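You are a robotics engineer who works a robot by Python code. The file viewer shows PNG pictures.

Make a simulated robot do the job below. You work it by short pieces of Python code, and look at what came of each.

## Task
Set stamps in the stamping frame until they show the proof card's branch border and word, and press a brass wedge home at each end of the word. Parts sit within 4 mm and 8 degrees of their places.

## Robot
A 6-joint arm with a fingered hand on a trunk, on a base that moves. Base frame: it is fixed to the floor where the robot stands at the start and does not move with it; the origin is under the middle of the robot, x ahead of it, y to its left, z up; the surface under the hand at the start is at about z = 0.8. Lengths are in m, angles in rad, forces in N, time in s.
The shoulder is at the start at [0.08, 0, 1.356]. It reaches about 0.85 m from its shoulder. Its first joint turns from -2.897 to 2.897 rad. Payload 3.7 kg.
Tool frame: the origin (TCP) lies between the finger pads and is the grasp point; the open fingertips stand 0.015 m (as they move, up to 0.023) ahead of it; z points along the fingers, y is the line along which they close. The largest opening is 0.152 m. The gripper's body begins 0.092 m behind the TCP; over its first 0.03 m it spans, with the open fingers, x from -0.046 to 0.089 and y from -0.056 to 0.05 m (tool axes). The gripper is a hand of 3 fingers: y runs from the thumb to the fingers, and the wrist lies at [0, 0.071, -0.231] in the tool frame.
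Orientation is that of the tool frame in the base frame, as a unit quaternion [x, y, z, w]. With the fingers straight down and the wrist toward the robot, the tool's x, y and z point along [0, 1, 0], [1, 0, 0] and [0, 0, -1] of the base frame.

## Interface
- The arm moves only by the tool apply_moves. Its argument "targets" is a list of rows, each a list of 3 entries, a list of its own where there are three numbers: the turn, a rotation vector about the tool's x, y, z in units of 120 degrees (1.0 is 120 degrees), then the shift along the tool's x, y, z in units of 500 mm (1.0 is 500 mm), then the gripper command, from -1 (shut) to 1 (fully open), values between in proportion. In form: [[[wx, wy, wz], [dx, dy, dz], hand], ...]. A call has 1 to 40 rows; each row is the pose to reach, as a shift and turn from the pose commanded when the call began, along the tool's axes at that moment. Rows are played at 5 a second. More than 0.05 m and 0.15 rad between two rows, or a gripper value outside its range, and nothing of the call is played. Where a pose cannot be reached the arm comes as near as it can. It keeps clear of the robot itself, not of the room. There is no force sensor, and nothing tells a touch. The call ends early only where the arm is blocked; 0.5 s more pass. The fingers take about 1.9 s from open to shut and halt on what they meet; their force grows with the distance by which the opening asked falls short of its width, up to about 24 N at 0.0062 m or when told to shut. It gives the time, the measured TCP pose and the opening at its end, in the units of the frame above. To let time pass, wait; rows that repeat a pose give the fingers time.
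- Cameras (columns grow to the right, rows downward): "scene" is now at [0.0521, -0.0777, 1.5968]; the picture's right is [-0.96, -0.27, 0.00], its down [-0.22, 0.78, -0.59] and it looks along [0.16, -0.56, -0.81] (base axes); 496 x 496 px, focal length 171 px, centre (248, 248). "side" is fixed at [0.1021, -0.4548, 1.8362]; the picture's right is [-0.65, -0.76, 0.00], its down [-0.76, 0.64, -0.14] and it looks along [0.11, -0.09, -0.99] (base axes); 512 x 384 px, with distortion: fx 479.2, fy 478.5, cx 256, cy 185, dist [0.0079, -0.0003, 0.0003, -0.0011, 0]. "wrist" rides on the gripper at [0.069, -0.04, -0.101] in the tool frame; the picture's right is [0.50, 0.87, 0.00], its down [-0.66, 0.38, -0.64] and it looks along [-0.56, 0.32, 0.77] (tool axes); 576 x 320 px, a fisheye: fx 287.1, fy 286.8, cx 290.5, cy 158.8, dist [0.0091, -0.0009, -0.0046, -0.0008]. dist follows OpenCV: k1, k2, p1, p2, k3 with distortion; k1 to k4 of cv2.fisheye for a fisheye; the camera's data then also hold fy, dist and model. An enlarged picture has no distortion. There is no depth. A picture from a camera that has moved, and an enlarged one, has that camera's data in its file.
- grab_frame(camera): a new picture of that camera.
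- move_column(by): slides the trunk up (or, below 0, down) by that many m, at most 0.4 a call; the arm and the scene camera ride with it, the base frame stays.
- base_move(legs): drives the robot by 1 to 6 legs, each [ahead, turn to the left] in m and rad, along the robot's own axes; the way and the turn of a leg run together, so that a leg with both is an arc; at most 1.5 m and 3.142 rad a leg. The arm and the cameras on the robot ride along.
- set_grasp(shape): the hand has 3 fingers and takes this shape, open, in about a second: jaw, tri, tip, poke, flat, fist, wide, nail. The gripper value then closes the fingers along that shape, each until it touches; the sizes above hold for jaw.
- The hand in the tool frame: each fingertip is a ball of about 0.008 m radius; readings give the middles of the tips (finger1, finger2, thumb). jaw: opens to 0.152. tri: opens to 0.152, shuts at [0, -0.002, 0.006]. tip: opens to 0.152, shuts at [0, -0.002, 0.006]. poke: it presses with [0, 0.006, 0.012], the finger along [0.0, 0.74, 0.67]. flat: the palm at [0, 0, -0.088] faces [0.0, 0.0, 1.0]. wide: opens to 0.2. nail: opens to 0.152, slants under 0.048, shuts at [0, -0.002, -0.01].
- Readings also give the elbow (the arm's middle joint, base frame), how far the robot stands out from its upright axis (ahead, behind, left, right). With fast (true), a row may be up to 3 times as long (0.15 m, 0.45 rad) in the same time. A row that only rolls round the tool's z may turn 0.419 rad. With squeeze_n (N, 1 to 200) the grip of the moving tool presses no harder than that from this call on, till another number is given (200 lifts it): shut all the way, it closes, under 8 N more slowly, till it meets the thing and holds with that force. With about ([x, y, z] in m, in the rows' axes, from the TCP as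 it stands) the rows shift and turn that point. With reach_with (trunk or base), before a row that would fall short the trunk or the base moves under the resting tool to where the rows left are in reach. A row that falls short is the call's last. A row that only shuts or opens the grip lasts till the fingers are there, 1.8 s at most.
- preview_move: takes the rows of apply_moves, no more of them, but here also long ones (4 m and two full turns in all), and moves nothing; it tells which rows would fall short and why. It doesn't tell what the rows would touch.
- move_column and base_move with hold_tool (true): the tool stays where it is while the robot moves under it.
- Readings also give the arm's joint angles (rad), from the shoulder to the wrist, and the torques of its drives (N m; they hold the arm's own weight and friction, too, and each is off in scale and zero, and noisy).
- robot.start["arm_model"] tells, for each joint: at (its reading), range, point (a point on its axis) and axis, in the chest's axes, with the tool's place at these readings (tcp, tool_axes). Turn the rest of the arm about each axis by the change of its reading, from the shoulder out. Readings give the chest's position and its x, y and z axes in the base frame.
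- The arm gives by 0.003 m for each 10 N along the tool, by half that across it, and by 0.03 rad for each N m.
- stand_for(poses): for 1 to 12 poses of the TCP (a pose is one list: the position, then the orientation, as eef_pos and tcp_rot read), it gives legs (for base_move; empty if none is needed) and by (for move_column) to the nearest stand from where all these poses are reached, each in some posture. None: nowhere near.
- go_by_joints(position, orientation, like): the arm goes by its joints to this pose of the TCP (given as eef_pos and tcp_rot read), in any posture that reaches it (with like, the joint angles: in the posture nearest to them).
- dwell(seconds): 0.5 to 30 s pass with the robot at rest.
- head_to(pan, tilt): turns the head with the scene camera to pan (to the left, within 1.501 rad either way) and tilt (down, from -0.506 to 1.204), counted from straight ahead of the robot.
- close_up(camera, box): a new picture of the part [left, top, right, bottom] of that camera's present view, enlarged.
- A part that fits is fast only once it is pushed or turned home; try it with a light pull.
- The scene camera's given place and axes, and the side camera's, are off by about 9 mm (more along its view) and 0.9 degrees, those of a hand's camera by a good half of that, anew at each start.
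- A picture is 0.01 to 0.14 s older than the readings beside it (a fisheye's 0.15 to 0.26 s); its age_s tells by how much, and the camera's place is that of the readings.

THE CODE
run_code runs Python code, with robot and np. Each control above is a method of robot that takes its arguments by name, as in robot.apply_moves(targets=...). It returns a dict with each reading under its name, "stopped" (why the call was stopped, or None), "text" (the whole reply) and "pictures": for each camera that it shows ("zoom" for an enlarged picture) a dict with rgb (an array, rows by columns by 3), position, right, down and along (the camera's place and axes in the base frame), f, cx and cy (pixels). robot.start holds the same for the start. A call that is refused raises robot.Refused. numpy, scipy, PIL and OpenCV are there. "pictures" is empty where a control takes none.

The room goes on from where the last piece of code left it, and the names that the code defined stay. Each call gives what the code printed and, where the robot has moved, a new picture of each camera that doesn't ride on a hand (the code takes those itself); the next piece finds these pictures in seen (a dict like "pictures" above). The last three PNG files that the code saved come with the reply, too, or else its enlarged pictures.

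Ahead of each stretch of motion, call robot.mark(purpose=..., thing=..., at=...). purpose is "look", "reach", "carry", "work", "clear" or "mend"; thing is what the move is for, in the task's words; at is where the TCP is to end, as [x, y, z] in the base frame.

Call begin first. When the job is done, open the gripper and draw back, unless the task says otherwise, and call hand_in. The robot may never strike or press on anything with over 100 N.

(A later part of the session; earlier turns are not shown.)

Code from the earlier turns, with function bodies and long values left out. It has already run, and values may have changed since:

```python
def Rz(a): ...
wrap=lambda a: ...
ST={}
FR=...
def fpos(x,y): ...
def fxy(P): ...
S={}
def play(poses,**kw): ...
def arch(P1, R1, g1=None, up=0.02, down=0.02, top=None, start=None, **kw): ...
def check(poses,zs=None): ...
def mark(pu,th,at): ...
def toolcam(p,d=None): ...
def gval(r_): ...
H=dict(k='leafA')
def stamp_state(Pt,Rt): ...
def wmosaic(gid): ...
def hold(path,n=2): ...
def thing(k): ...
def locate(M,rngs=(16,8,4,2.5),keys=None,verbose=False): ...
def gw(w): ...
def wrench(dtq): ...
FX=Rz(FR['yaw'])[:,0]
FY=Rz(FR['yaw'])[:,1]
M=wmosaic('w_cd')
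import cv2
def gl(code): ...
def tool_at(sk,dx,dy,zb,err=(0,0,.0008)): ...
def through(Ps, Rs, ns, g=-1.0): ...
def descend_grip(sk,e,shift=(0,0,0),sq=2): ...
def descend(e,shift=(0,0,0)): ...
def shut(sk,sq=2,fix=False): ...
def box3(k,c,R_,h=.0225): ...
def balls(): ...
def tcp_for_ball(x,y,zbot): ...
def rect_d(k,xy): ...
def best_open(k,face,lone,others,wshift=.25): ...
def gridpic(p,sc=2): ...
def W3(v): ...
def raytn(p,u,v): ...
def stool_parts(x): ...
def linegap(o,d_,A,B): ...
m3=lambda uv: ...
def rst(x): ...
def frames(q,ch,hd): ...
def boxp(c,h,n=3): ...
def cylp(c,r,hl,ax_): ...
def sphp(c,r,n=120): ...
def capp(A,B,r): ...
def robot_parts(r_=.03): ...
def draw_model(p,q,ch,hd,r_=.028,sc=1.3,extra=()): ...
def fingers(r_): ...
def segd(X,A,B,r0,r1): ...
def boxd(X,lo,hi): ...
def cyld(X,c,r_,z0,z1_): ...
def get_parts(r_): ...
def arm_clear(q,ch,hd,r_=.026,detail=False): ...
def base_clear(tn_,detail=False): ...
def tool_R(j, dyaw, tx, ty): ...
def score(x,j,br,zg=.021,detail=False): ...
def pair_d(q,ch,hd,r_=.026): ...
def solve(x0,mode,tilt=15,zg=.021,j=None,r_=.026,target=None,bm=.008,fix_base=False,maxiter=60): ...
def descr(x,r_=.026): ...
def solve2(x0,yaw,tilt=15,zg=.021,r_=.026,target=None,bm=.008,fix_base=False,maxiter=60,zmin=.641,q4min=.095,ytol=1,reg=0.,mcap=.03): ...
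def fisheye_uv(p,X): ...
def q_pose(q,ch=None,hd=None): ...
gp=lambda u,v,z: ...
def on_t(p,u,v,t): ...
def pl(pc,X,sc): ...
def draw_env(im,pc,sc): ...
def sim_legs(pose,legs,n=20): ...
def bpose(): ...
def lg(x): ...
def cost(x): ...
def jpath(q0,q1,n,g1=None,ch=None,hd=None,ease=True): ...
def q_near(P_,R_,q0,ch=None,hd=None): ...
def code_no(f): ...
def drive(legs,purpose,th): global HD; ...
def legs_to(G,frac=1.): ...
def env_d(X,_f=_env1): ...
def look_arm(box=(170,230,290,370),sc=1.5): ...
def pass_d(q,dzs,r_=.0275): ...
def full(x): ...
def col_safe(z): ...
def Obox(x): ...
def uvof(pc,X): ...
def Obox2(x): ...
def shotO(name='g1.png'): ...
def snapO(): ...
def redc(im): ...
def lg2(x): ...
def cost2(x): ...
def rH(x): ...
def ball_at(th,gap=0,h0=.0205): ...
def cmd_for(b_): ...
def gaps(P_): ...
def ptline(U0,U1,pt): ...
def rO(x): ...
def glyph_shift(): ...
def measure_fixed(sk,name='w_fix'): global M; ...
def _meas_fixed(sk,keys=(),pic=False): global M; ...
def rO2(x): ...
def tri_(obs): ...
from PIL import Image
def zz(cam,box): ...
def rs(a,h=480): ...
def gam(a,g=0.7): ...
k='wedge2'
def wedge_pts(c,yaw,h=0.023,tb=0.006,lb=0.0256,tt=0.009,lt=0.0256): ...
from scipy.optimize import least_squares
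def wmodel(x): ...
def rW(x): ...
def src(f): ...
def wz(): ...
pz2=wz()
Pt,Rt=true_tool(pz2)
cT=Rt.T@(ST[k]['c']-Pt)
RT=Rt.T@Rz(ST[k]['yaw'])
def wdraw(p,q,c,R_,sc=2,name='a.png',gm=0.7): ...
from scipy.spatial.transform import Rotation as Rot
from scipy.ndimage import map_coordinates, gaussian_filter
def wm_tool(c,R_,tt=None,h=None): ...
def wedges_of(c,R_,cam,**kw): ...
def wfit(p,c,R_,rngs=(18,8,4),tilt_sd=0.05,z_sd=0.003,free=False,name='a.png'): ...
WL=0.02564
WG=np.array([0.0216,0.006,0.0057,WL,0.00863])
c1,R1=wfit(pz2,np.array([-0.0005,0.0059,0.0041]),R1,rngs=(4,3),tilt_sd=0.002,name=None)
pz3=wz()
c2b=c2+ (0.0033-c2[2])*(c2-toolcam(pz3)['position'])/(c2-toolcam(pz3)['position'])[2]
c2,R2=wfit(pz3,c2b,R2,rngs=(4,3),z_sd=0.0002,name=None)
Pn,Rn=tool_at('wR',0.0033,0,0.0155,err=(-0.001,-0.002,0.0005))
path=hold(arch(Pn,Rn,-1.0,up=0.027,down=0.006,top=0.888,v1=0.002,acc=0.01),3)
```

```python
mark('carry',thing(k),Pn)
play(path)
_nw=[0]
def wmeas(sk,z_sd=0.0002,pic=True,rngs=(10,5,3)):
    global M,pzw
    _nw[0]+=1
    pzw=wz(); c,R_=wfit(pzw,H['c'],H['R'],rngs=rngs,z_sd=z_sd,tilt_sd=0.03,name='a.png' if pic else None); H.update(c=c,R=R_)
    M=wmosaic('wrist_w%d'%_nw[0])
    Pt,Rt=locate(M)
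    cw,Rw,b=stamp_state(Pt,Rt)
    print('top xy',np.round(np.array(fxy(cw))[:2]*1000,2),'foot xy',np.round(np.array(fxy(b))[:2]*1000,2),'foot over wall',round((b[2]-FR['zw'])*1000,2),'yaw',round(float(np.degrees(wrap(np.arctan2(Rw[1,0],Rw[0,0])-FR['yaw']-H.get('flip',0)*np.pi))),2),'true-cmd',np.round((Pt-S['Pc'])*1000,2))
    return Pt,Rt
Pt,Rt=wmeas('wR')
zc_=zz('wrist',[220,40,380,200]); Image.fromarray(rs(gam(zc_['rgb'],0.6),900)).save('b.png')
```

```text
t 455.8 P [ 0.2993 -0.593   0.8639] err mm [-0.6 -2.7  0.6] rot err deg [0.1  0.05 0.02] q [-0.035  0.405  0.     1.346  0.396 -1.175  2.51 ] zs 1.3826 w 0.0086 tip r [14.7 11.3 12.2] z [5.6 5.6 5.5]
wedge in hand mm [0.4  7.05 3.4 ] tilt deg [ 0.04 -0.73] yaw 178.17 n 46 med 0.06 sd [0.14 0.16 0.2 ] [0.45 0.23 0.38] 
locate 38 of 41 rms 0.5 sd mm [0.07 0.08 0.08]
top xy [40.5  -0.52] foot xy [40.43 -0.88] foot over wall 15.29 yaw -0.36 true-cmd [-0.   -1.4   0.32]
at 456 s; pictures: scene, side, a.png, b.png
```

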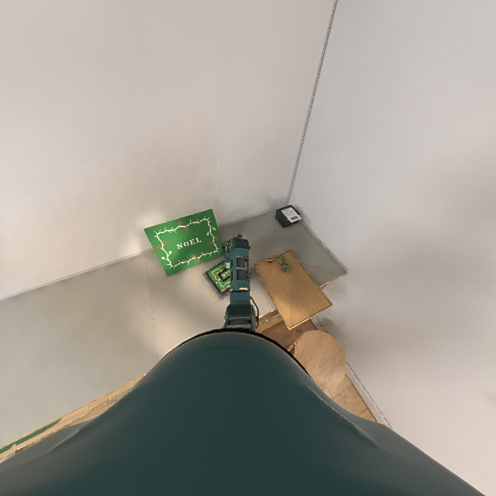

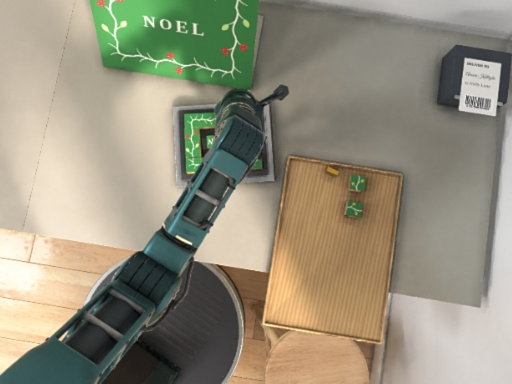

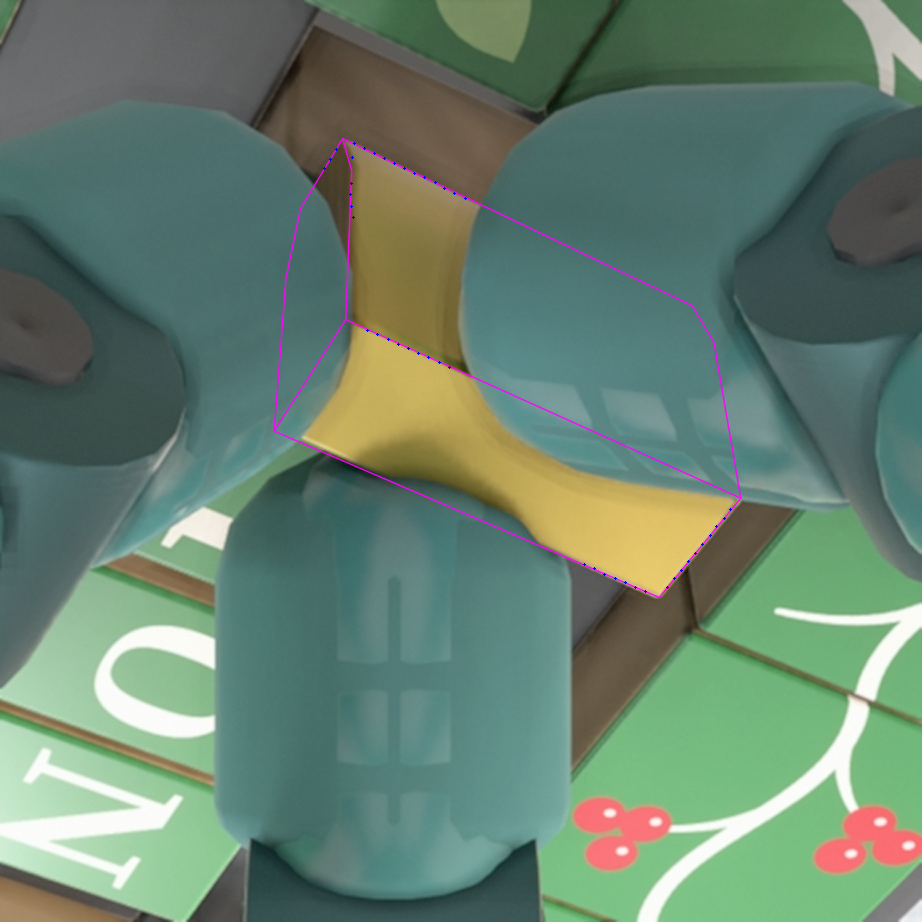

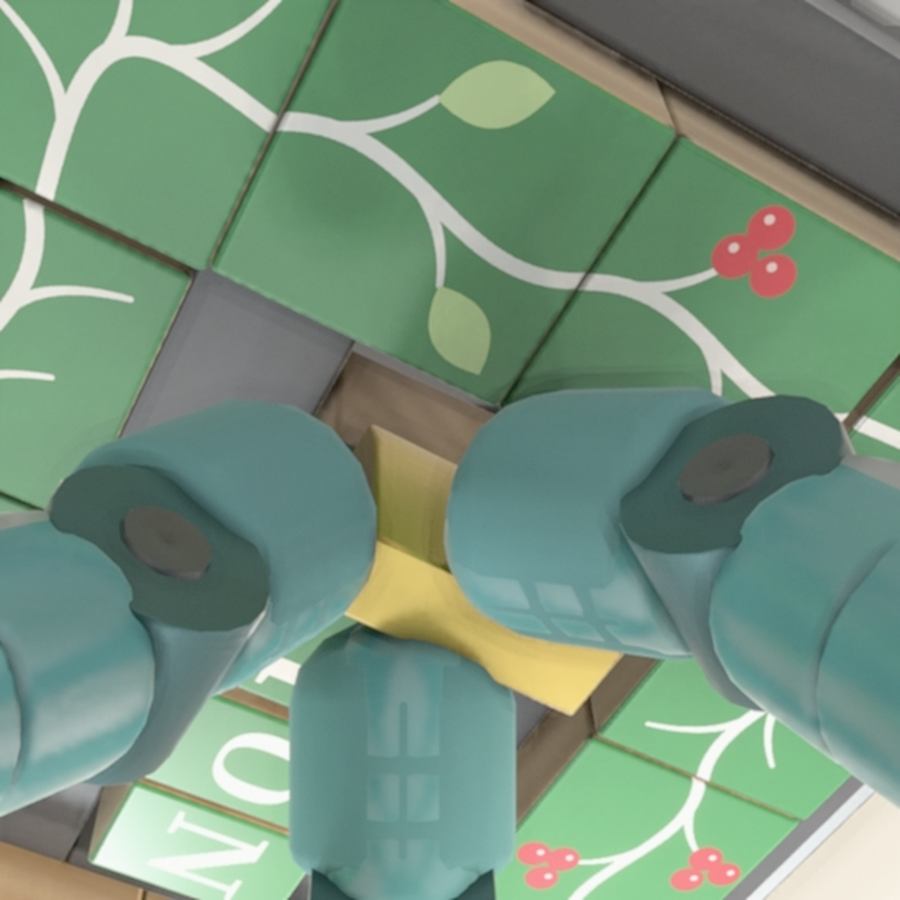

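```python
def wcmd(x,y,z,gain=0.7):
    cw,Rw,b=stamp_state(Pt,Rt)
    Rg=Rz(FR['yaw']+H.get('flip',0)*np.pi)
    dR=Rot.from_rotvec(Rot.from_matrix(Rg@Rw.T).as_rotvec()*gain).as_matrix()
    tb=fpos(x/1000,y/1000)+[0,0,FR['zw']+z/1000]
    return S['Pc']+(tb+dR@(Pt-b)-Pt), dR@S['Rc']
print(fpos(0,0))
W_=[wcmd(42.4,0,13.0),wcmd(42.3,0,9.8),wcmd(39.1,0,2.6)]
path=through([w[0] for w in W_],[w[1] for w in W_],[3,2,7])
print(np.round([np.array(fxy(p[0]-S['Pc']+stamp_state(Pt,Rt)[2]))[:2]*1000 for p in path],1).tolist(),np.round([p[0][2] for p in path],4))
```

```text
[ 0.3187 -0.5554  0.    ]
[[41.4, -0.6], [42.1, -0.4], [42.3, -0.3], [42.3, -0.3], [42.2, -0.3], [42.1, -0.3], [41.8, -0.3], [41.4, -0.3], [41.0, -0.3], [40.4, -0.3], [39.7, -0.3], [39.0, -0.3]] [0.8629 0.8621 0.8611 0.8596 0.8579 0.8566 0.8554 0.8543 0.8532 0.8522 0.8514 0.8507]
at 456 s; pictures: none, as the robot has not moved
```

```python
mark('carry',thing(k),path[-1][0])
play(hold(path,3))
Pt,Rt=wmeas('wR')
zc_=zz('wrist',[220,60,380,220]); Image.fromarray(rs(gam(zc_['rgb'],0.6),900)).save('b.png')
```

```text
t 458.9 P [ 0.3005 -0.592   0.8508] err mm [-0.7 -2.5  0.1] rot err deg [ 0.38 -0.11 -0.23] q [-0.033  0.396  0.     1.311  0.414 -1.124  2.485] zs 1.3826 w 0.0086 tip r [14.7 12.2 12.2] z [5.6 6.2 5.5]
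wedge in hand mm [0.31 7.24 3.51] tilt deg [-0.27 -0.22] yaw 178.41 n 46 med 0.12 sd [0.17 0.2  0.25] [0.51 0.24 0.42] 
locate 38 of 41 rms 0.51 sd mm [0.06 0.07 0.07]
top xy [39.78 -0.7 ] foot xy [39.82 -0.58] foot over wall 2.0 yaw -0.56 true-cmd [-0.97 -1.66 -0.15]
at 459 s; pictures: scene, side, a.png, b.png
```

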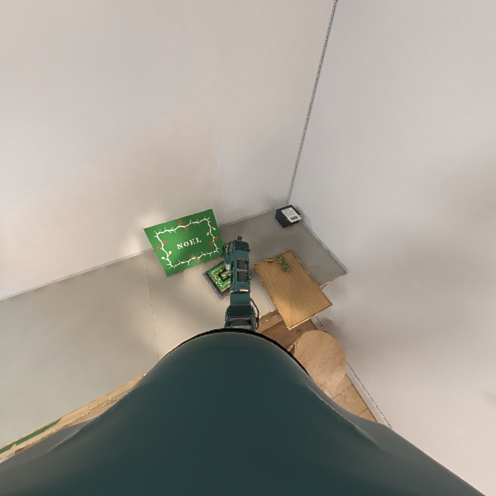

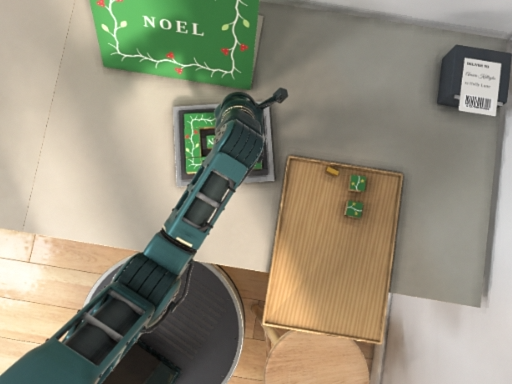

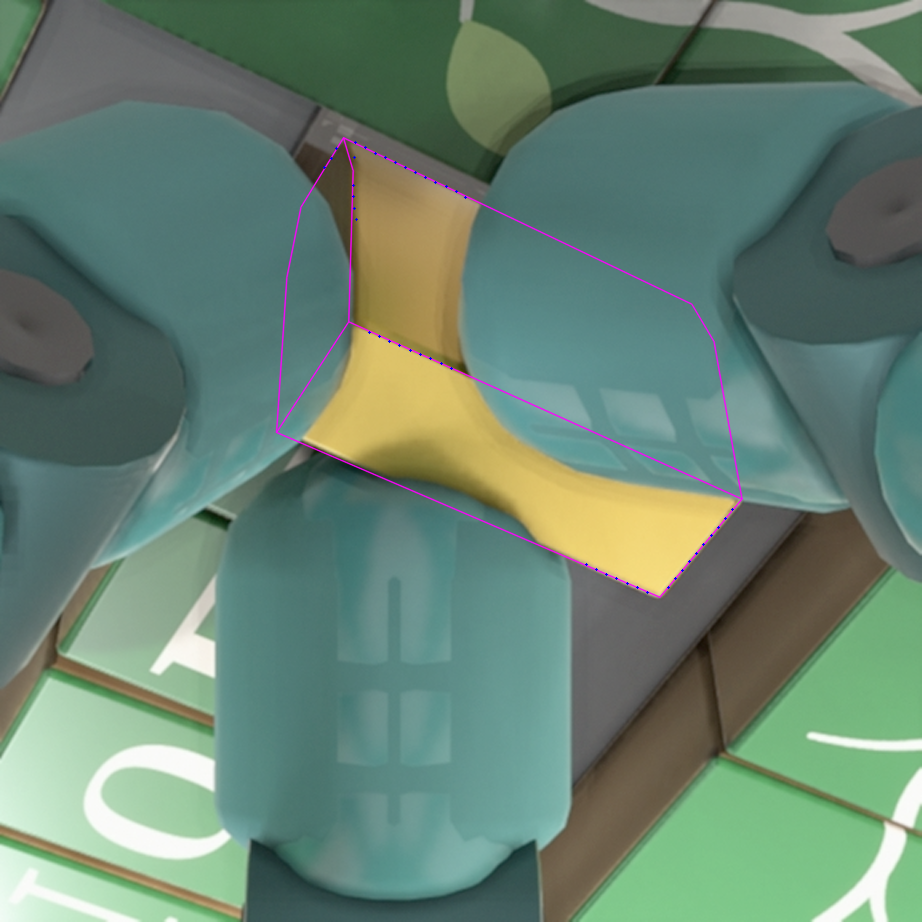

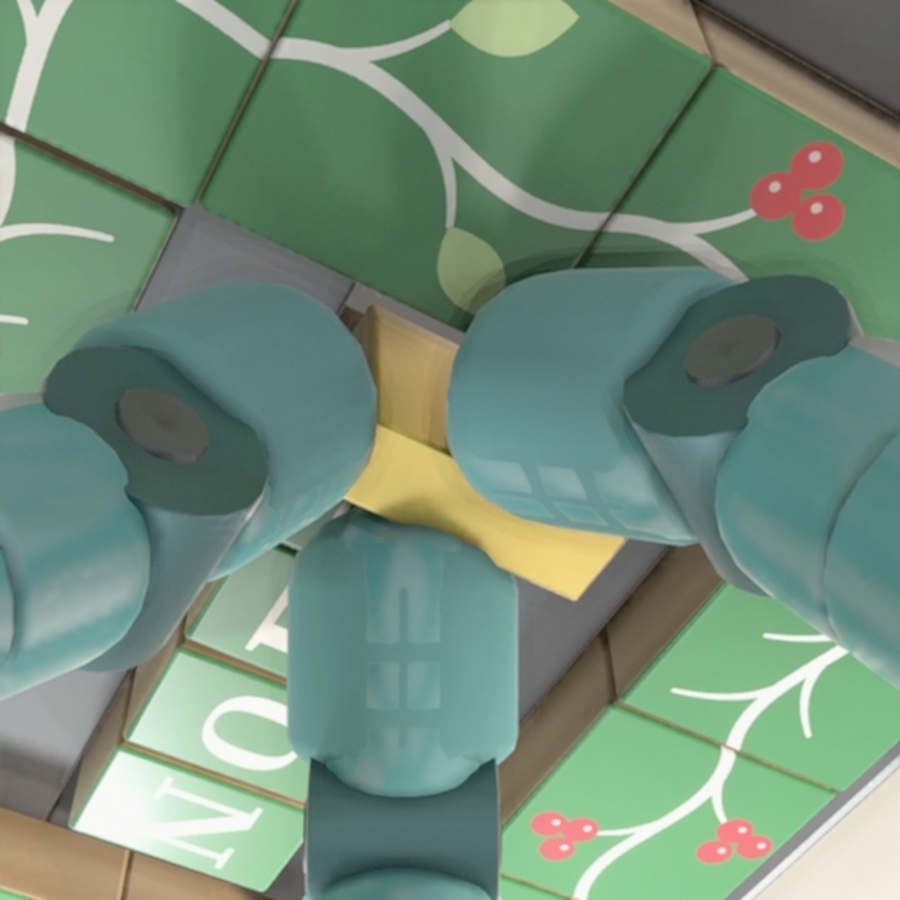

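```python
def wover(box=(268,98,308,138),name='b.png'):
    p=zz('wrist',list(box)); q=toolcam(p); sc=1.6
    o=cv2.resize(gam(p['rgb'],.55),None,fx=sc,fy=sc,interpolation=cv2.INTER_CUBIC)
    def Ln(a,b,col):
        U=uvof(q,np.array([a,b]))*sc; cv2.line(o,tuple(np.round(U[0]*16).astype(int).tolist()),tuple(np.round(U[1]*16).astype(int).tolist()),col,1,cv2.LINE_AA,4)
    T=lambda X: Rt.T@(X-Pt)
    sw,sh=FR['slot_w']/2,FR['slot_h']/2
    C=[T(fpos(sx*sw,sy*sh)+[0,0,FR['zw']]) for sx,sy in ((-1,-1),(1,-1),(1,1),(-1,1))]
    for i in range(4): Ln(C[i],C[(i+1)%4],(0,255,255))
    t,kn,b=wm_tool(H['c'],H['R'])
    bw=b@Rt.T+Pt; g_=bw.copy(); g_[:,2]=FR['zw']
    for i in range(4): Ln(b[i],b[(i+1)%4],(255,0,255)); Ln(T(g_[i]),T(g_[(i+1)%4]),(255,60,0))
    Image.fromarray(np.hstack([o,cv2.resize(gam(p['rgb'],.55),None,fx=sc,fy=sc,interpolation=cv2.INTER_CUBIC)])).save(name)
    print([np.round(np.array(fxy(x))[:2]*1000,2).tolist() for x in bw])
wover()
```

```text
[[42.8, 12.21], [37.1, 12.26], [36.85, -13.38], [42.55, -13.43]]
at 459 s; pictures: b.png
```

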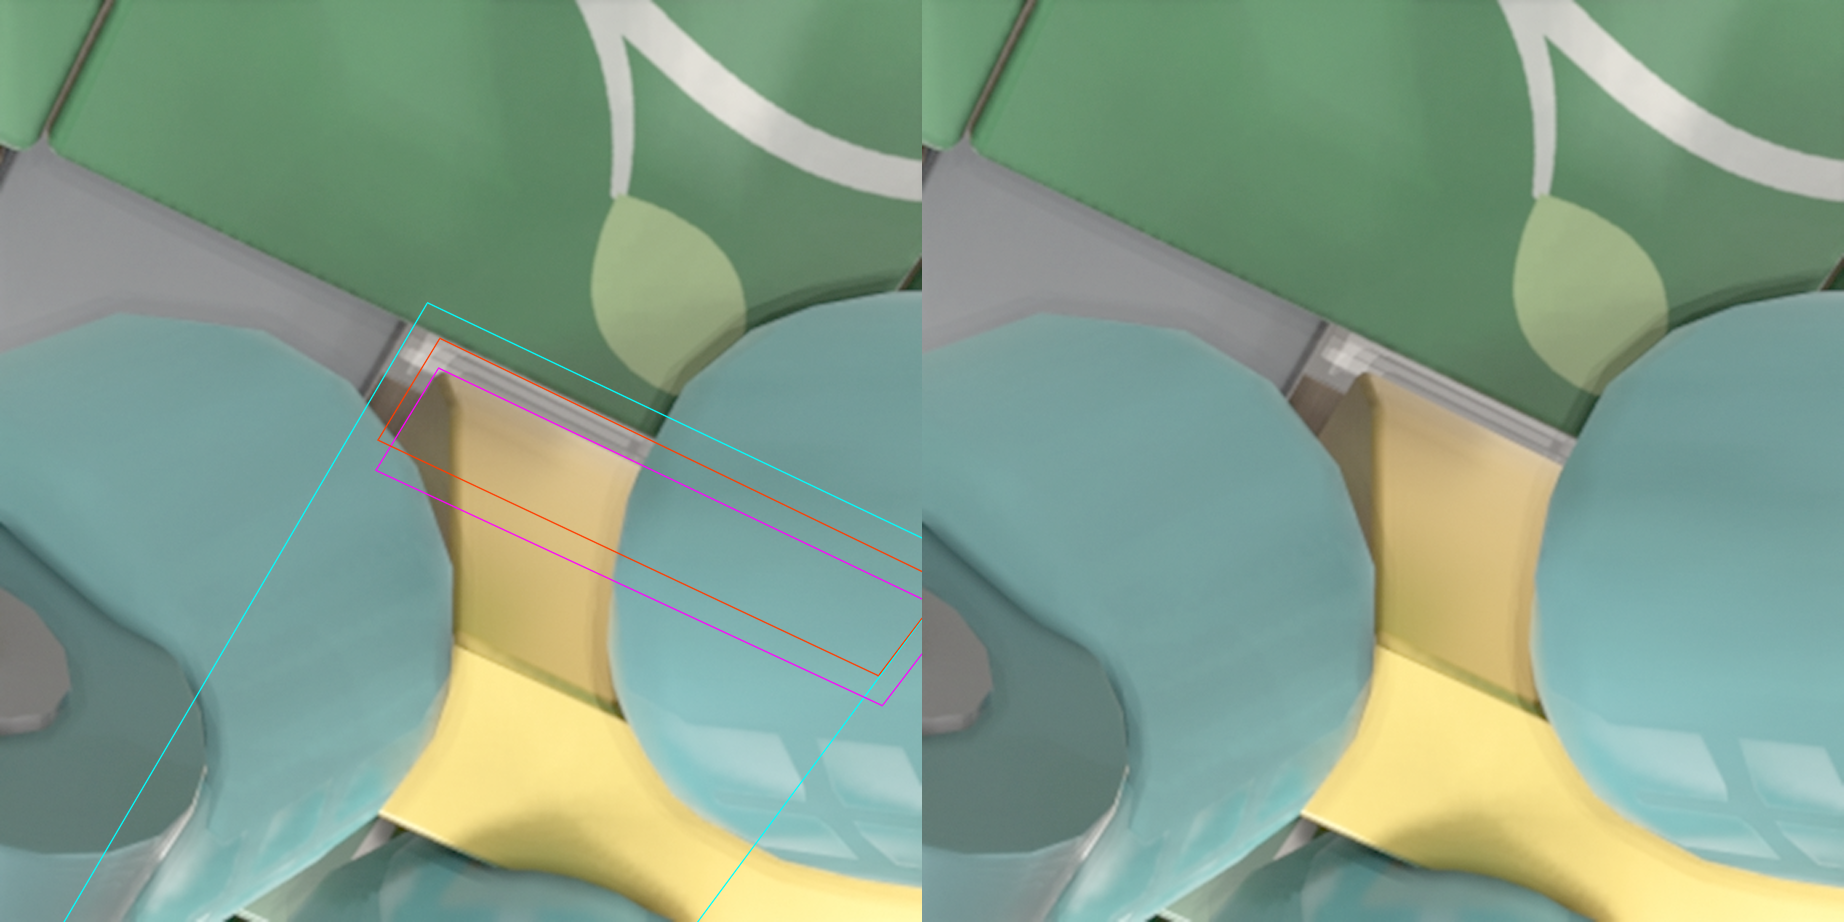

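```python
Pa,Ra=wcmd(39.0,0.25,1.8,gain=0.0)
mark('carry',thing(k),Pa)
play(hold(through([Pa],[Ra],[3]),3))
Pt,Rt=wmeas('wR',pic=False); wover()
```

```text
t 460.2 P [ 0.3001 -0.5917  0.8519] err mm [-2.3 -2.3  1.4] rot err deg [ 0.38 -0.11 -0.23] q [-0.037  0.396  0.     1.311  0.412 -1.124  2.489] zs 1.3826 w 0.0086 tip r [14.7 12.2 12.2] z [5.6 6.2 5.5]
wedge in hand mm [0.16 7.43 3.75] tilt deg [-0.15  0.19] yaw 178.75 n 47 med 0.14 sd [0.3  0.35 0.45] [0.78 0.24 0.61] 
locate 39 of 42 rms 0.52 sd mm [0.06 0.07 0.07]
top xy [38.94 -0.22] foot xy [38.94  0.05] foot over wall 2.29 yaw -0.9 true-cmd [-1.2  -1.67  0.58]
[[41.99, 12.82], [36.29, 12.91], [35.89, -12.73], [41.59, -12.82]]
at 460 s; pictures: scene, side, b.png
```

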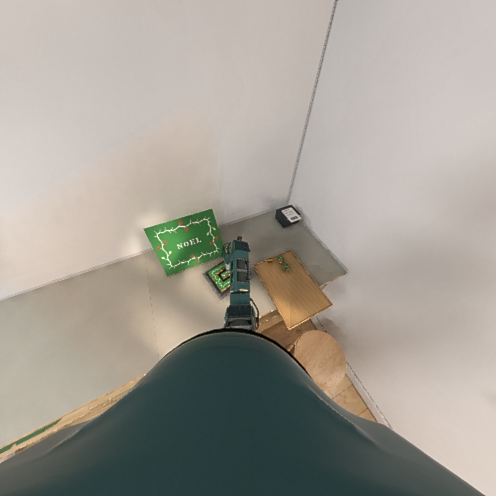

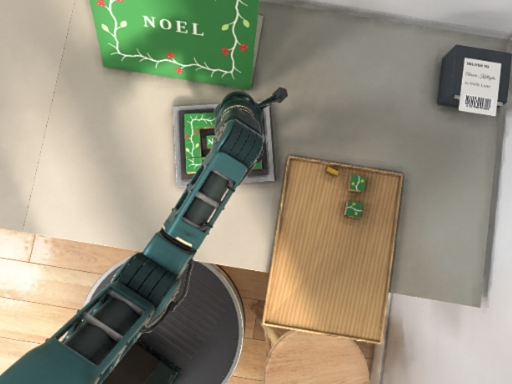

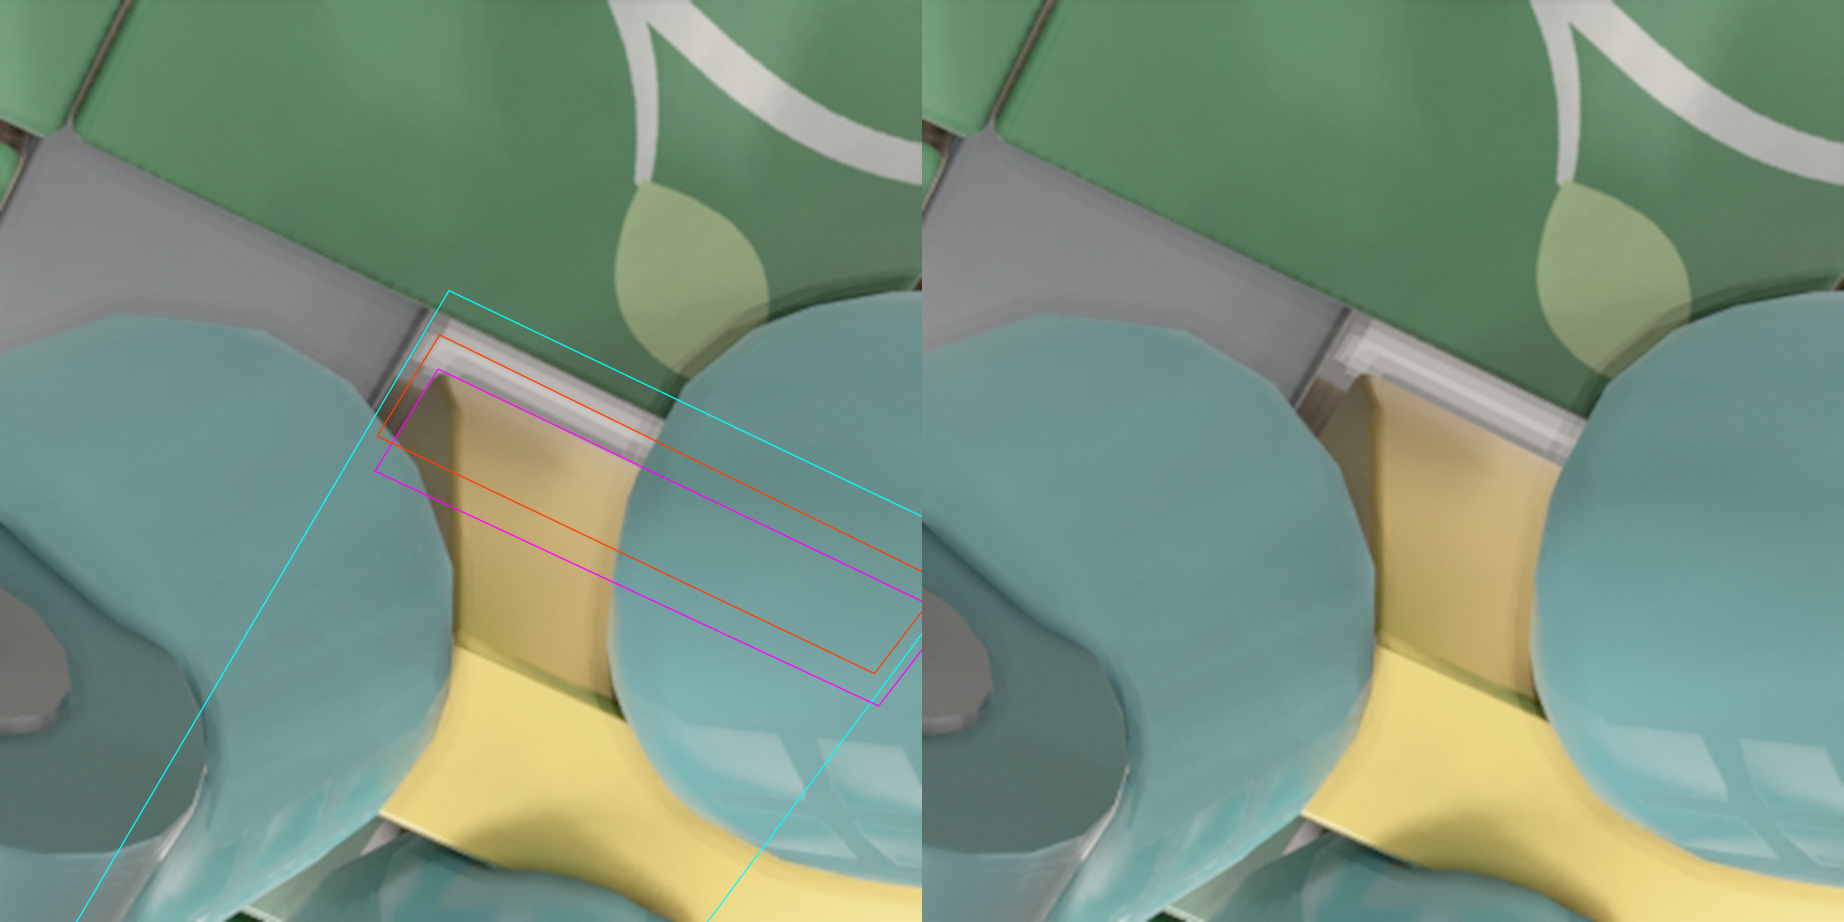

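```python
P_=S['Pc']+[0,0,-0.0007]; w=S['r']['grip_width']
c_before,R_before=H['c'].copy(),H['R'].copy()
mark('clear',thing(k),P_)
play([(P_,S['Rc'],-1.0)]*2+[(P_,S['Rc'],gw(w+0.012))]*4,squeeze_n=2)
pzw=wz(); Image.fromarray(rs(gam(pzw['rgb'],0.6),900)).save('a.png')
zc_=zz('wrist',[220,60,380,220]); Image.fromarray(rs(gam(zc_['rgb'],0.6),900)).save('b.png')
```

```text
t 462.3 P [ 0.3003 -0.5917  0.8517] err mm [-2.1 -2.3  1.9] rot err deg [ 0.38 -0.11 -0.23] q [-0.037  0.396  0.     1.307  0.414 -1.121  2.487] zs 1.3826 w 0.0192 tip r [17.8 19.4 18.3] z [5.9 6.4 6. ]
at 462 s; pictures: scene, side, a.png, b.png
```

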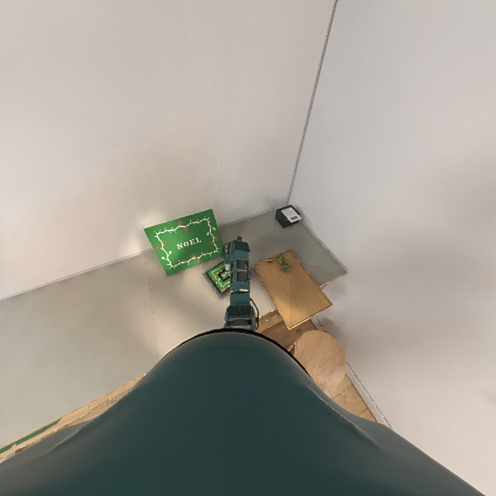

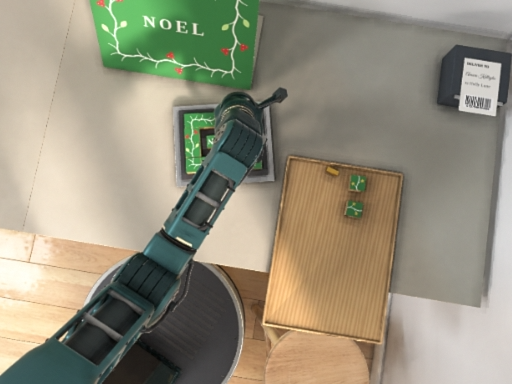

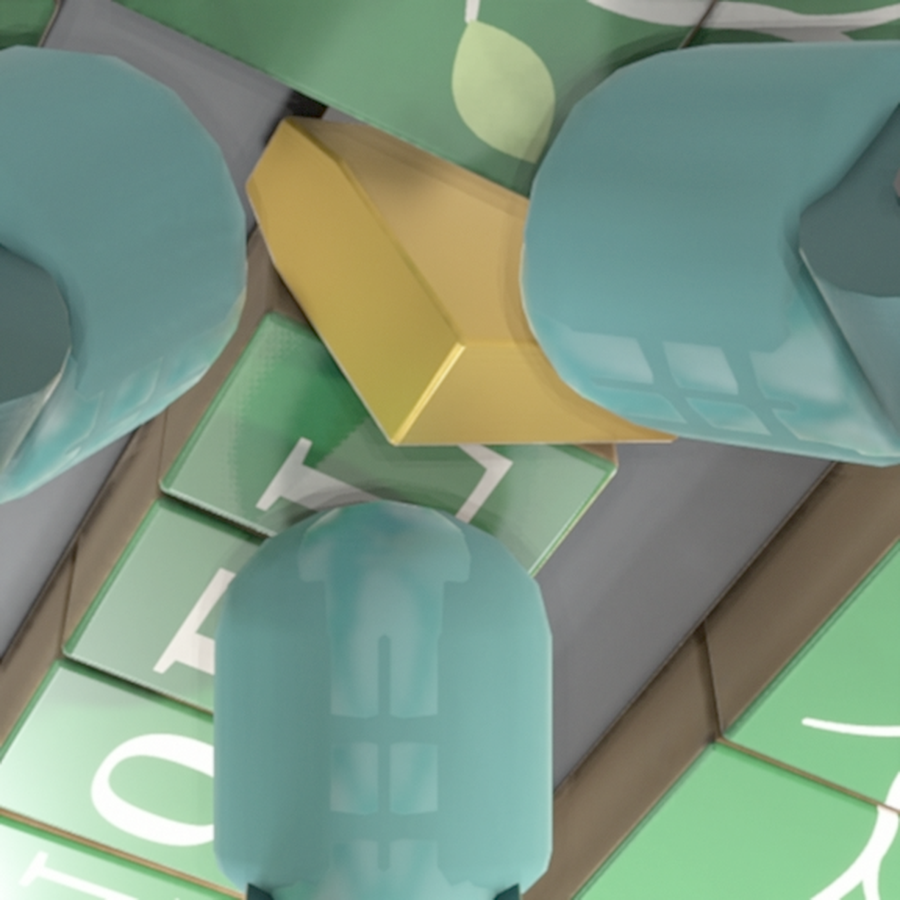

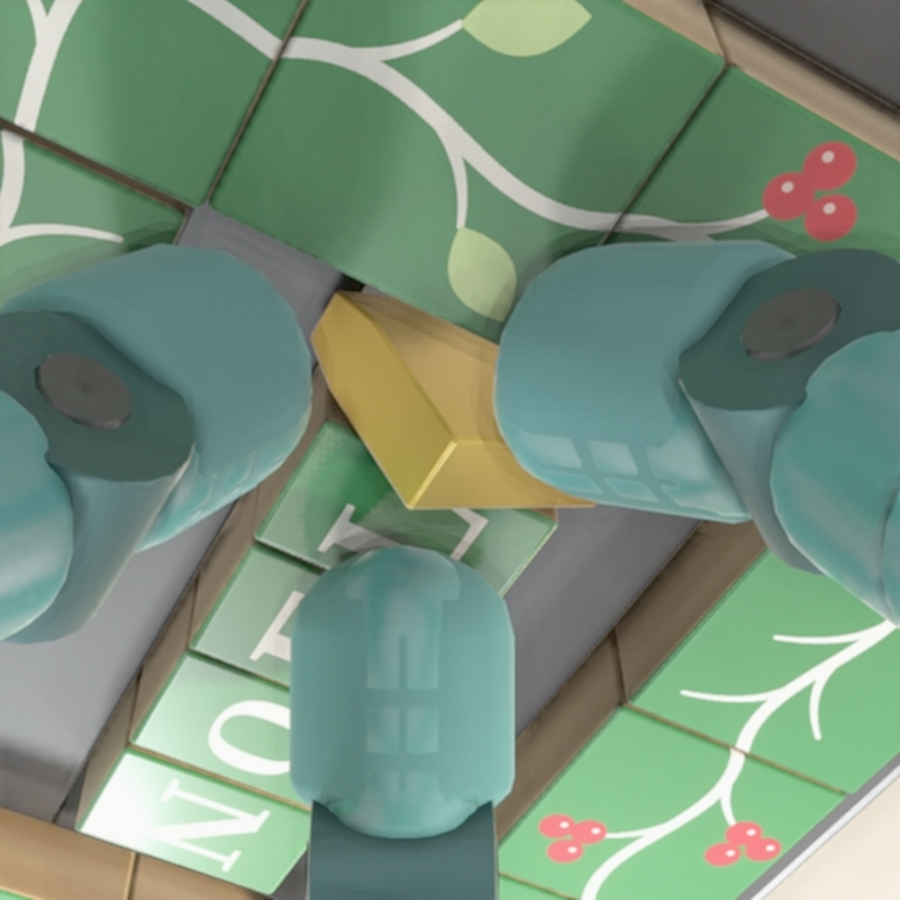

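```python
M=wmosaic('wrist_w9'); Pt,Rt=locate(M)
qw=toolcam(pzw); s_=900/576
def wpose_w(x): return fpos(x[0],x[1])+[0,0,FR['zw']+x[2]], Rz(FR['yaw']+np.pi)@Rot.from_rotvec(x[3:6]).as_matrix()
def rT(x):
    cw,Rw=wpose_w(x); t,kn,b=[uvof(qw,a)*s_ for a in wm_tool(Rt.T@(cw-Pt),Rt.T@Rw)]
    return np.r_[t[0]-(463,342),t[1]-(394,445),b[0]-(285,117),b[1]-(246,185),(kn[0]-(338,158))*0.4,t[2]-(680,440),ptline(t[0],t[3],np.array([535,341])),ptline(b[0],b[3],np.array([335,122]))]
best=None
for a0 in (-0.6,0.6):
    s=least_squares(rT,[0.039,-0.006,0.018,a0,0,0],x_scale=[.001]*3+[.02]*3)
    if best is None or s.cost<best.cost: best=s
print(np.round(best.x[:3]*1000,2),np.round(np.degrees(best.x[3:]),1),np.round(best.fun,1))
cw,Rw=wpose_w(best.x)
c3,R3=wfit(pzw,Rt.T@(cw-Pt),Rt.T@Rw,rngs=(6,4,3),tilt_sd=1,z_sd=0.01)
def F3(X): return np.r_[np.array(fxy(X))[:2],X[2]-FR['zw']]*1000
def wshow(c,R_):
    for nm,a in zip(('top','knee','foot'),wm_tool(c,R_)): print(nm,np.round([F3(Pt+Rt@v) for v in a],1).tolist())
wshow(c3,R3)
print('balls',np.round([F3(Pt+Rt@v) for v in balls()],1).tolist())
```

```text
locate 42 of 43 rms 0.61 sd mm [0.06 0.07 0.07]
[39.38 -6.05 13.95] [-32.2   0.    0.5] [ 0.6 -1.3 -0.9  0.1  0.2 -0.5 -0.2  0.9  0.7  1.5  0.1 -0.5 -1.2  0.4]
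wedge in hand mm [-0.02 13.58 13.97] tilt deg [ 0.63 31.09] yaw 178.98 n 97 med 0.5 sd [0.64 0.26 0.83] [0.63 0.26 0.9 ] 
top [[43.1, 4.3, 20.0], [34.5, 4.5, 20.0], [34.0, -16.9, 5.9], [42.6, -17.1, 5.9]]
knee [[43.2, 12.9, 6.9], [34.6, 13.1, 7.0], [34.1, -8.3, -7.1], [42.7, -8.5, -7.2]]
foot [[41.8, 16.3, 1.9], [36.1, 16.4, 2.0], [35.6, -5.0, -12.1], [41.3, -5.1, -12.2]]
balls [[57.5, -4.4, 22.9], [19.8, -3.0, 23.0], [39.9, 29.0, 23.2]]
at 462 s; pictures: a.png
```

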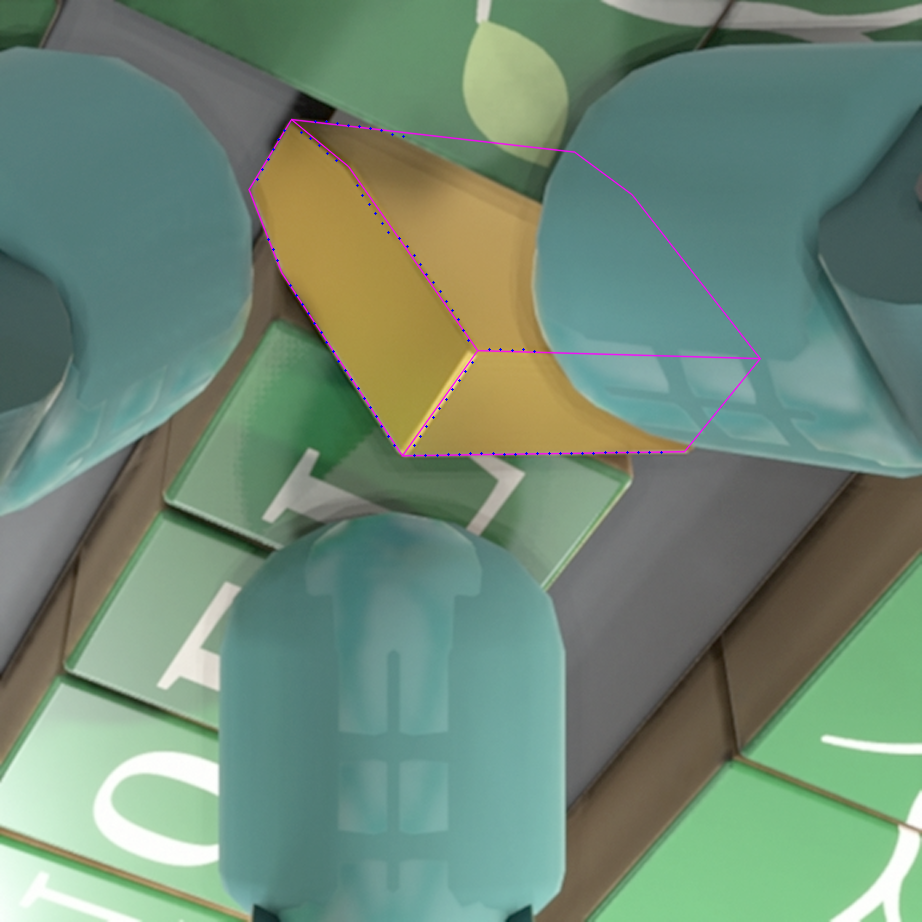

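```python
cW,RW=wpose_w(best.x)
H.update(c=Rt.T@(cW-Pt),R=Rt.T@RW); wshow(H['c'],H['R'])
print('tcp',np.round(F3(Pt),1), 'hd rel',np.degrees(wrap(np.arctan2(Rt[1,1],Rt[0,1])-FR['yaw'])))
apex=np.mean([F3(Pt+Rt@v) for v in wm_tool(H['c'],H['R'])[0][:2]],0); print(apex)
bc=Pt+Rt@np.array([0,0.0085,0.004]); print(F3(bc))
dlt=FX*(apex[0]-F3(bc)[0])/1000+FY*(apex[1]+0.3-F3(bc)[1])/1000+[0,0,-0.0005]
print(dlt)
Pa=S['Pc']+dlt
mark('mend',thing(k),Pa)
play(hold(through([Pa],[S['Rc']],[4],g=gval(0.0198)),3))
pzw=wz(); M=wmosaic('wrist_w10'); Pt,Rt=locate(M)
c3,R3=wfit(pzw,Rt.T@(cW-Pt),Rt.T@RW,rngs=(6,4,3),tilt_sd=0.02,z_sd=0.0003); wshow(c3,R3)
print('balls',np.round([F3(Pt+Rt@v) for v in balls()],1).tolist(), 'pinch',F3(Pt+Rt@np.array([0,0.0085,0.004])))
```

```text
top [[43.6, 4.8, 20.8], [35.0, 4.8, 20.8], [35.2, -16.9, 7.1], [43.8, -16.9, 7.1]]
knee [[43.6, 13.1, 7.6], [34.9, 13.1, 7.6], [35.1, -8.6, -6.1], [43.8, -8.5, -6.1]]
foot [[42.1, 16.3, 2.5], [36.4, 16.3, 2.5], [36.6, -5.4, -11.2], [42.3, -5.4, -11.1]]
tcp [39.1  7.2 27. ] hd rel -92.15905365008997
[39.2827  4.789  20.7921]
[38.767  -1.2872 22.9413]
[ 0.0048 -0.0042 -0.0005]
t 463.8 P [ 0.3055 -0.5965  0.8506] err mm [-1.7 -2.9  1.3] rot err deg [ 0.38 -0.11 -0.23] q [-0.045  0.414  0.     1.276  0.41  -1.105  2.491] zs 1.3826 w 0.0179 tip r [17.8 17.7 17.1] z [5.9 6.8 6.2]
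locate 38 of 39 rms 0.53 sd mm [0.06 0.06 0.08]
wedge in hand mm [ 0.69 19.63 12.81] tilt deg [ 0.98 30.65] yaw 178.2 n 93 med 0.49 sd [0.19 0.1  0.25] [0.26 0.25 0.27] 
top [[43.5, 4.7, 20.6], [34.9, 4.8, 20.6], [34.7, -16.8, 6.7], [43.3, -16.8, 6.7]]
knee [[43.5, 13.2, 7.5], [34.9, 13.2, 7.5], [34.7, -8.3, -6.4], [43.3, -8.4, -6.4]]
foot [[42.1, 16.4, 2.5], [36.4, 16.5, 2.5], [36.2, -5.1, -11.4], [41.9, -5.1, -11.4]]
balls [[56.8, 2.5, 22.5], [20.7, 3.8, 22.6], [39.9, 34.4, 22.8]] pinch [38.8545  5.0455 22.5731]
at 464 s; pictures: scene, side, a.png
```

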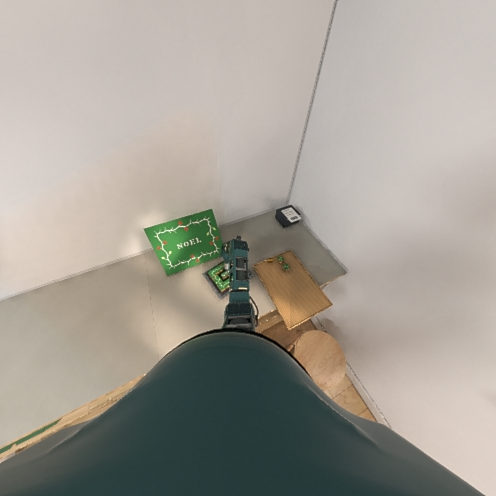

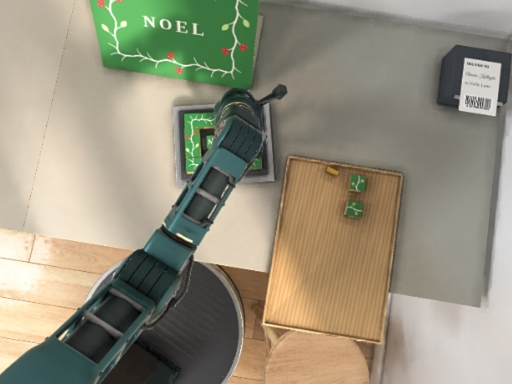

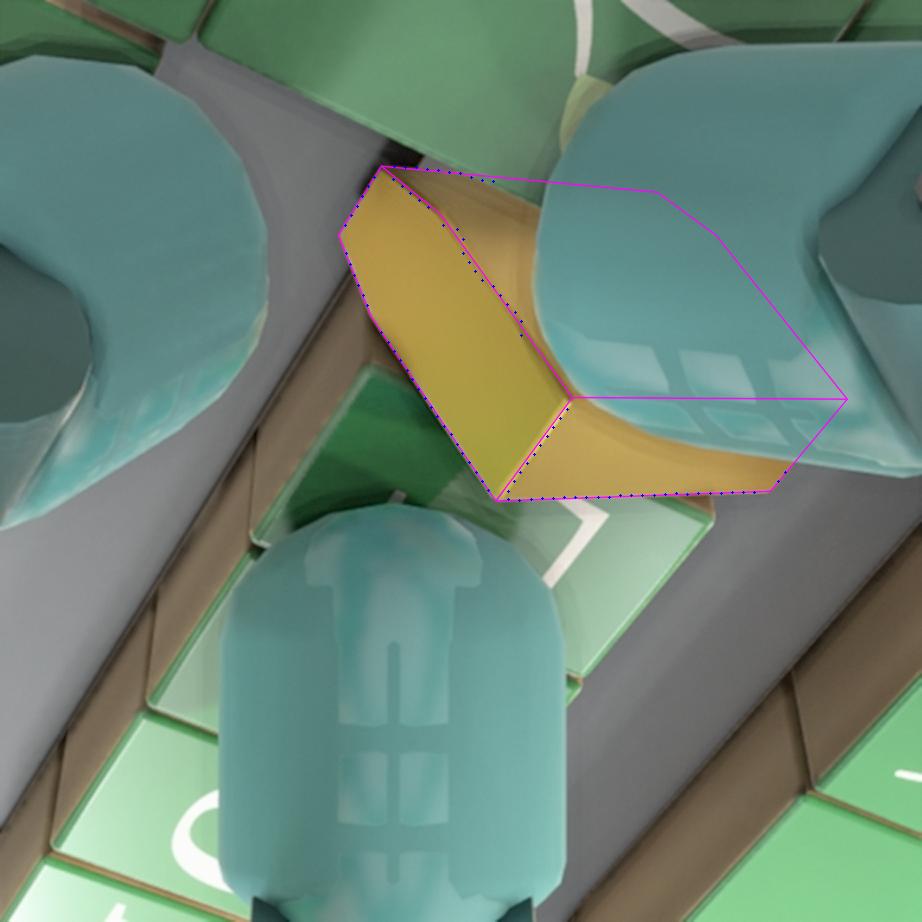

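```python
mark('mend',thing(k),S['Pc'])
play([(S['Pc']+[0,0,-0.0003],S['Rc'],-1.0)]*3,squeeze_n=3)
pzw=wz(); M=wmosaic('wrist_w11'); Pt,Rt=locate(M)
c3,R3=wfit(pzw,Rt.T@(cW-Pt),Rt.T@RW,rngs=(10,6,4,3),tilt_sd=0.03,z_sd=0.0003); wshow(c3,R3)
print('tips',np.round([F3(Pt+Rt@v) for v in S['tips']],1).tolist(), 'pinch',F3(Pt+Rt@np.array([0,0.0085,0.004])))
```

```text
t 465.2 P [ 0.3062 -0.5958  0.8506] err mm [-1.  -2.2  1.6] rot err deg [ 0.28 -0.16 -0.23] q [-0.045  0.417  0.     1.271  0.412 -1.103  2.489] zs 1.3827 w 0.002 tip r [9.6 9.4 6.7] z [6.3 6.1 5.2]
locate 38 of 39 rms 0.53 sd mm [0.06 0.06 0.08]
wedge in hand mm [ 1.38 21.03 12.44] tilt deg [ 2.28 29.92] yaw 174.73 n 6 med 0.21 sd [2.55 0.2  0.3 ] [1.72 1.75 6.94] 
top [[43.9, 4.8, 20.8], [35.2, 4.3, 20.7], [36.5, -17.4, 7.1], [45.1, -16.9, 7.2]]
knee [[43.5, 13.1, 7.6], [34.9, 12.6, 7.5], [36.2, -9.1, -6.1], [44.8, -8.6, -6.0]]
foot [[41.9, 16.2, 2.5], [36.2, 15.9, 2.5], [37.5, -5.8, -11.2], [43.2, -5.5, -11.1]]
tips [[47.5, 9.3, 20.2], [31.4, 10.0, 20.5], [39.7, 21.4, 21.5]] pinch [39.3041  6.1938 22.5156]
at 465 s; pictures: scene, side, a.png
```

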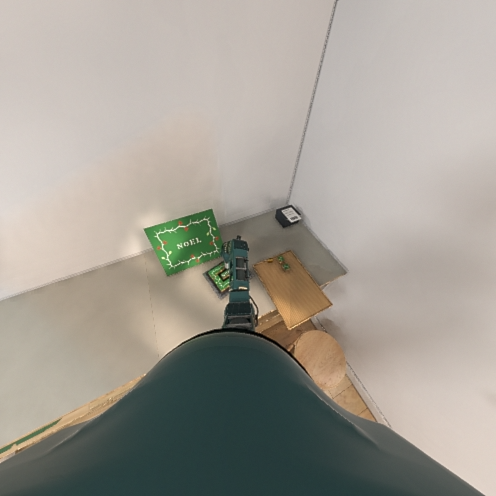

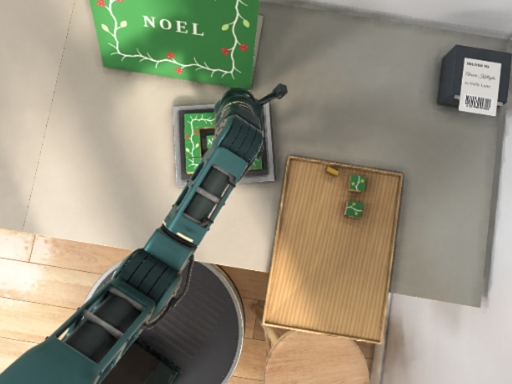

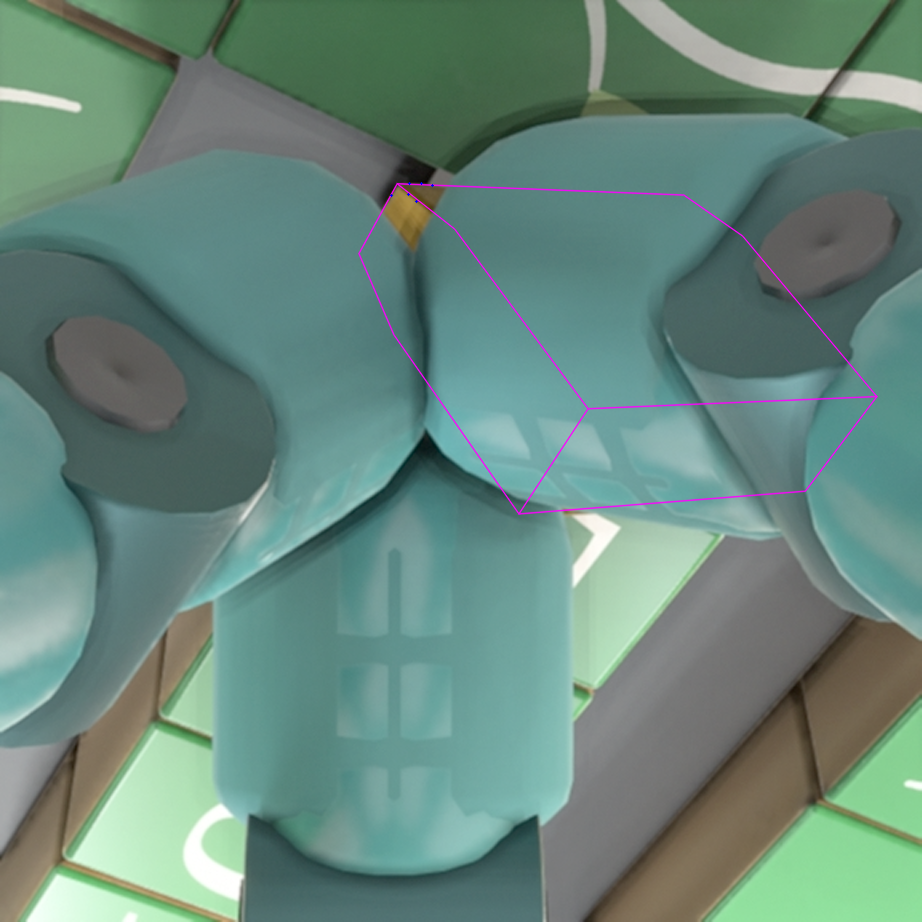

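```python
print(S['r']['text'])
za=zz('wrist',[275,108,315,148]); zb_=zz('wrist',[295,138,335,178])
Image.fromarray(np.hstack([rs(gam(za['rgb'],.5),800),rs(gam(zb_['rgb'],.5),800)])).save('a.png')
zs_=zz('scene',[218,258,252,292]); Image.fromarray(rs(gam(zs_['rgb'],.6),900)).save('b.png')
src(wrench)
```

```text
clock: 465.2
eef_pos: [0.3062, -0.5958, 0.8506]
tcp_rot: [-0.432, 0.902, -0.004, 0.004]
grip_width: 0.002
shape: jaw
fingertips: [[0.0081, 0.0051, 0.0063], [-0.008, 0.005, 0.0061], [-0.0002, -0.0067, 0.0052]]
joint angles: [-0.045, 0.417, 0.0, 1.271, 0.412, -1.103, 2.489]
joint torques: [-0.13, 10.18, 0.33, 4.75, 0.1, 0.08, -0.01]
elbow: [0.1685, -0.3032, 1.0868]
joints allow a turn about the tool's z of: [0.349, -1.396]
trunk travel left (down, up): [-0.743, 0.097]
robot x, y, heading: [0.0933, -0.0603, -1.297]
stands out: [0.674, 0.268, 0.304, 0.304]
chest position: [0.0911, -0.0608, 1.3827]
chest axes: [[0.2687, -0.9632, 0.0], [0.9632, 0.2687, -0.0001], [0.0001, 0.0, 1.0]]
head pan, tilt: [-0.002, 0.949]
## wrench (dtq)

fk S 'q' [] True () unpack_seq ->p, R ->pts, axs np array|self zip axs, pts () get_iter a x swap build_list swap get_iter to L2 unpack_seq ->a, x np cross|self a, p x - () list_appen to L1 end_for ; swap ->x ->a () ->J np linalg lstsq|self J np delete|self dtq 2 () None ('rcond',) call_kw 0 [] ->F tn Rz HD () F @ () ret swap ; swap ->x ->a reraise
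at 465 s; pictures: a.png, b.png
```

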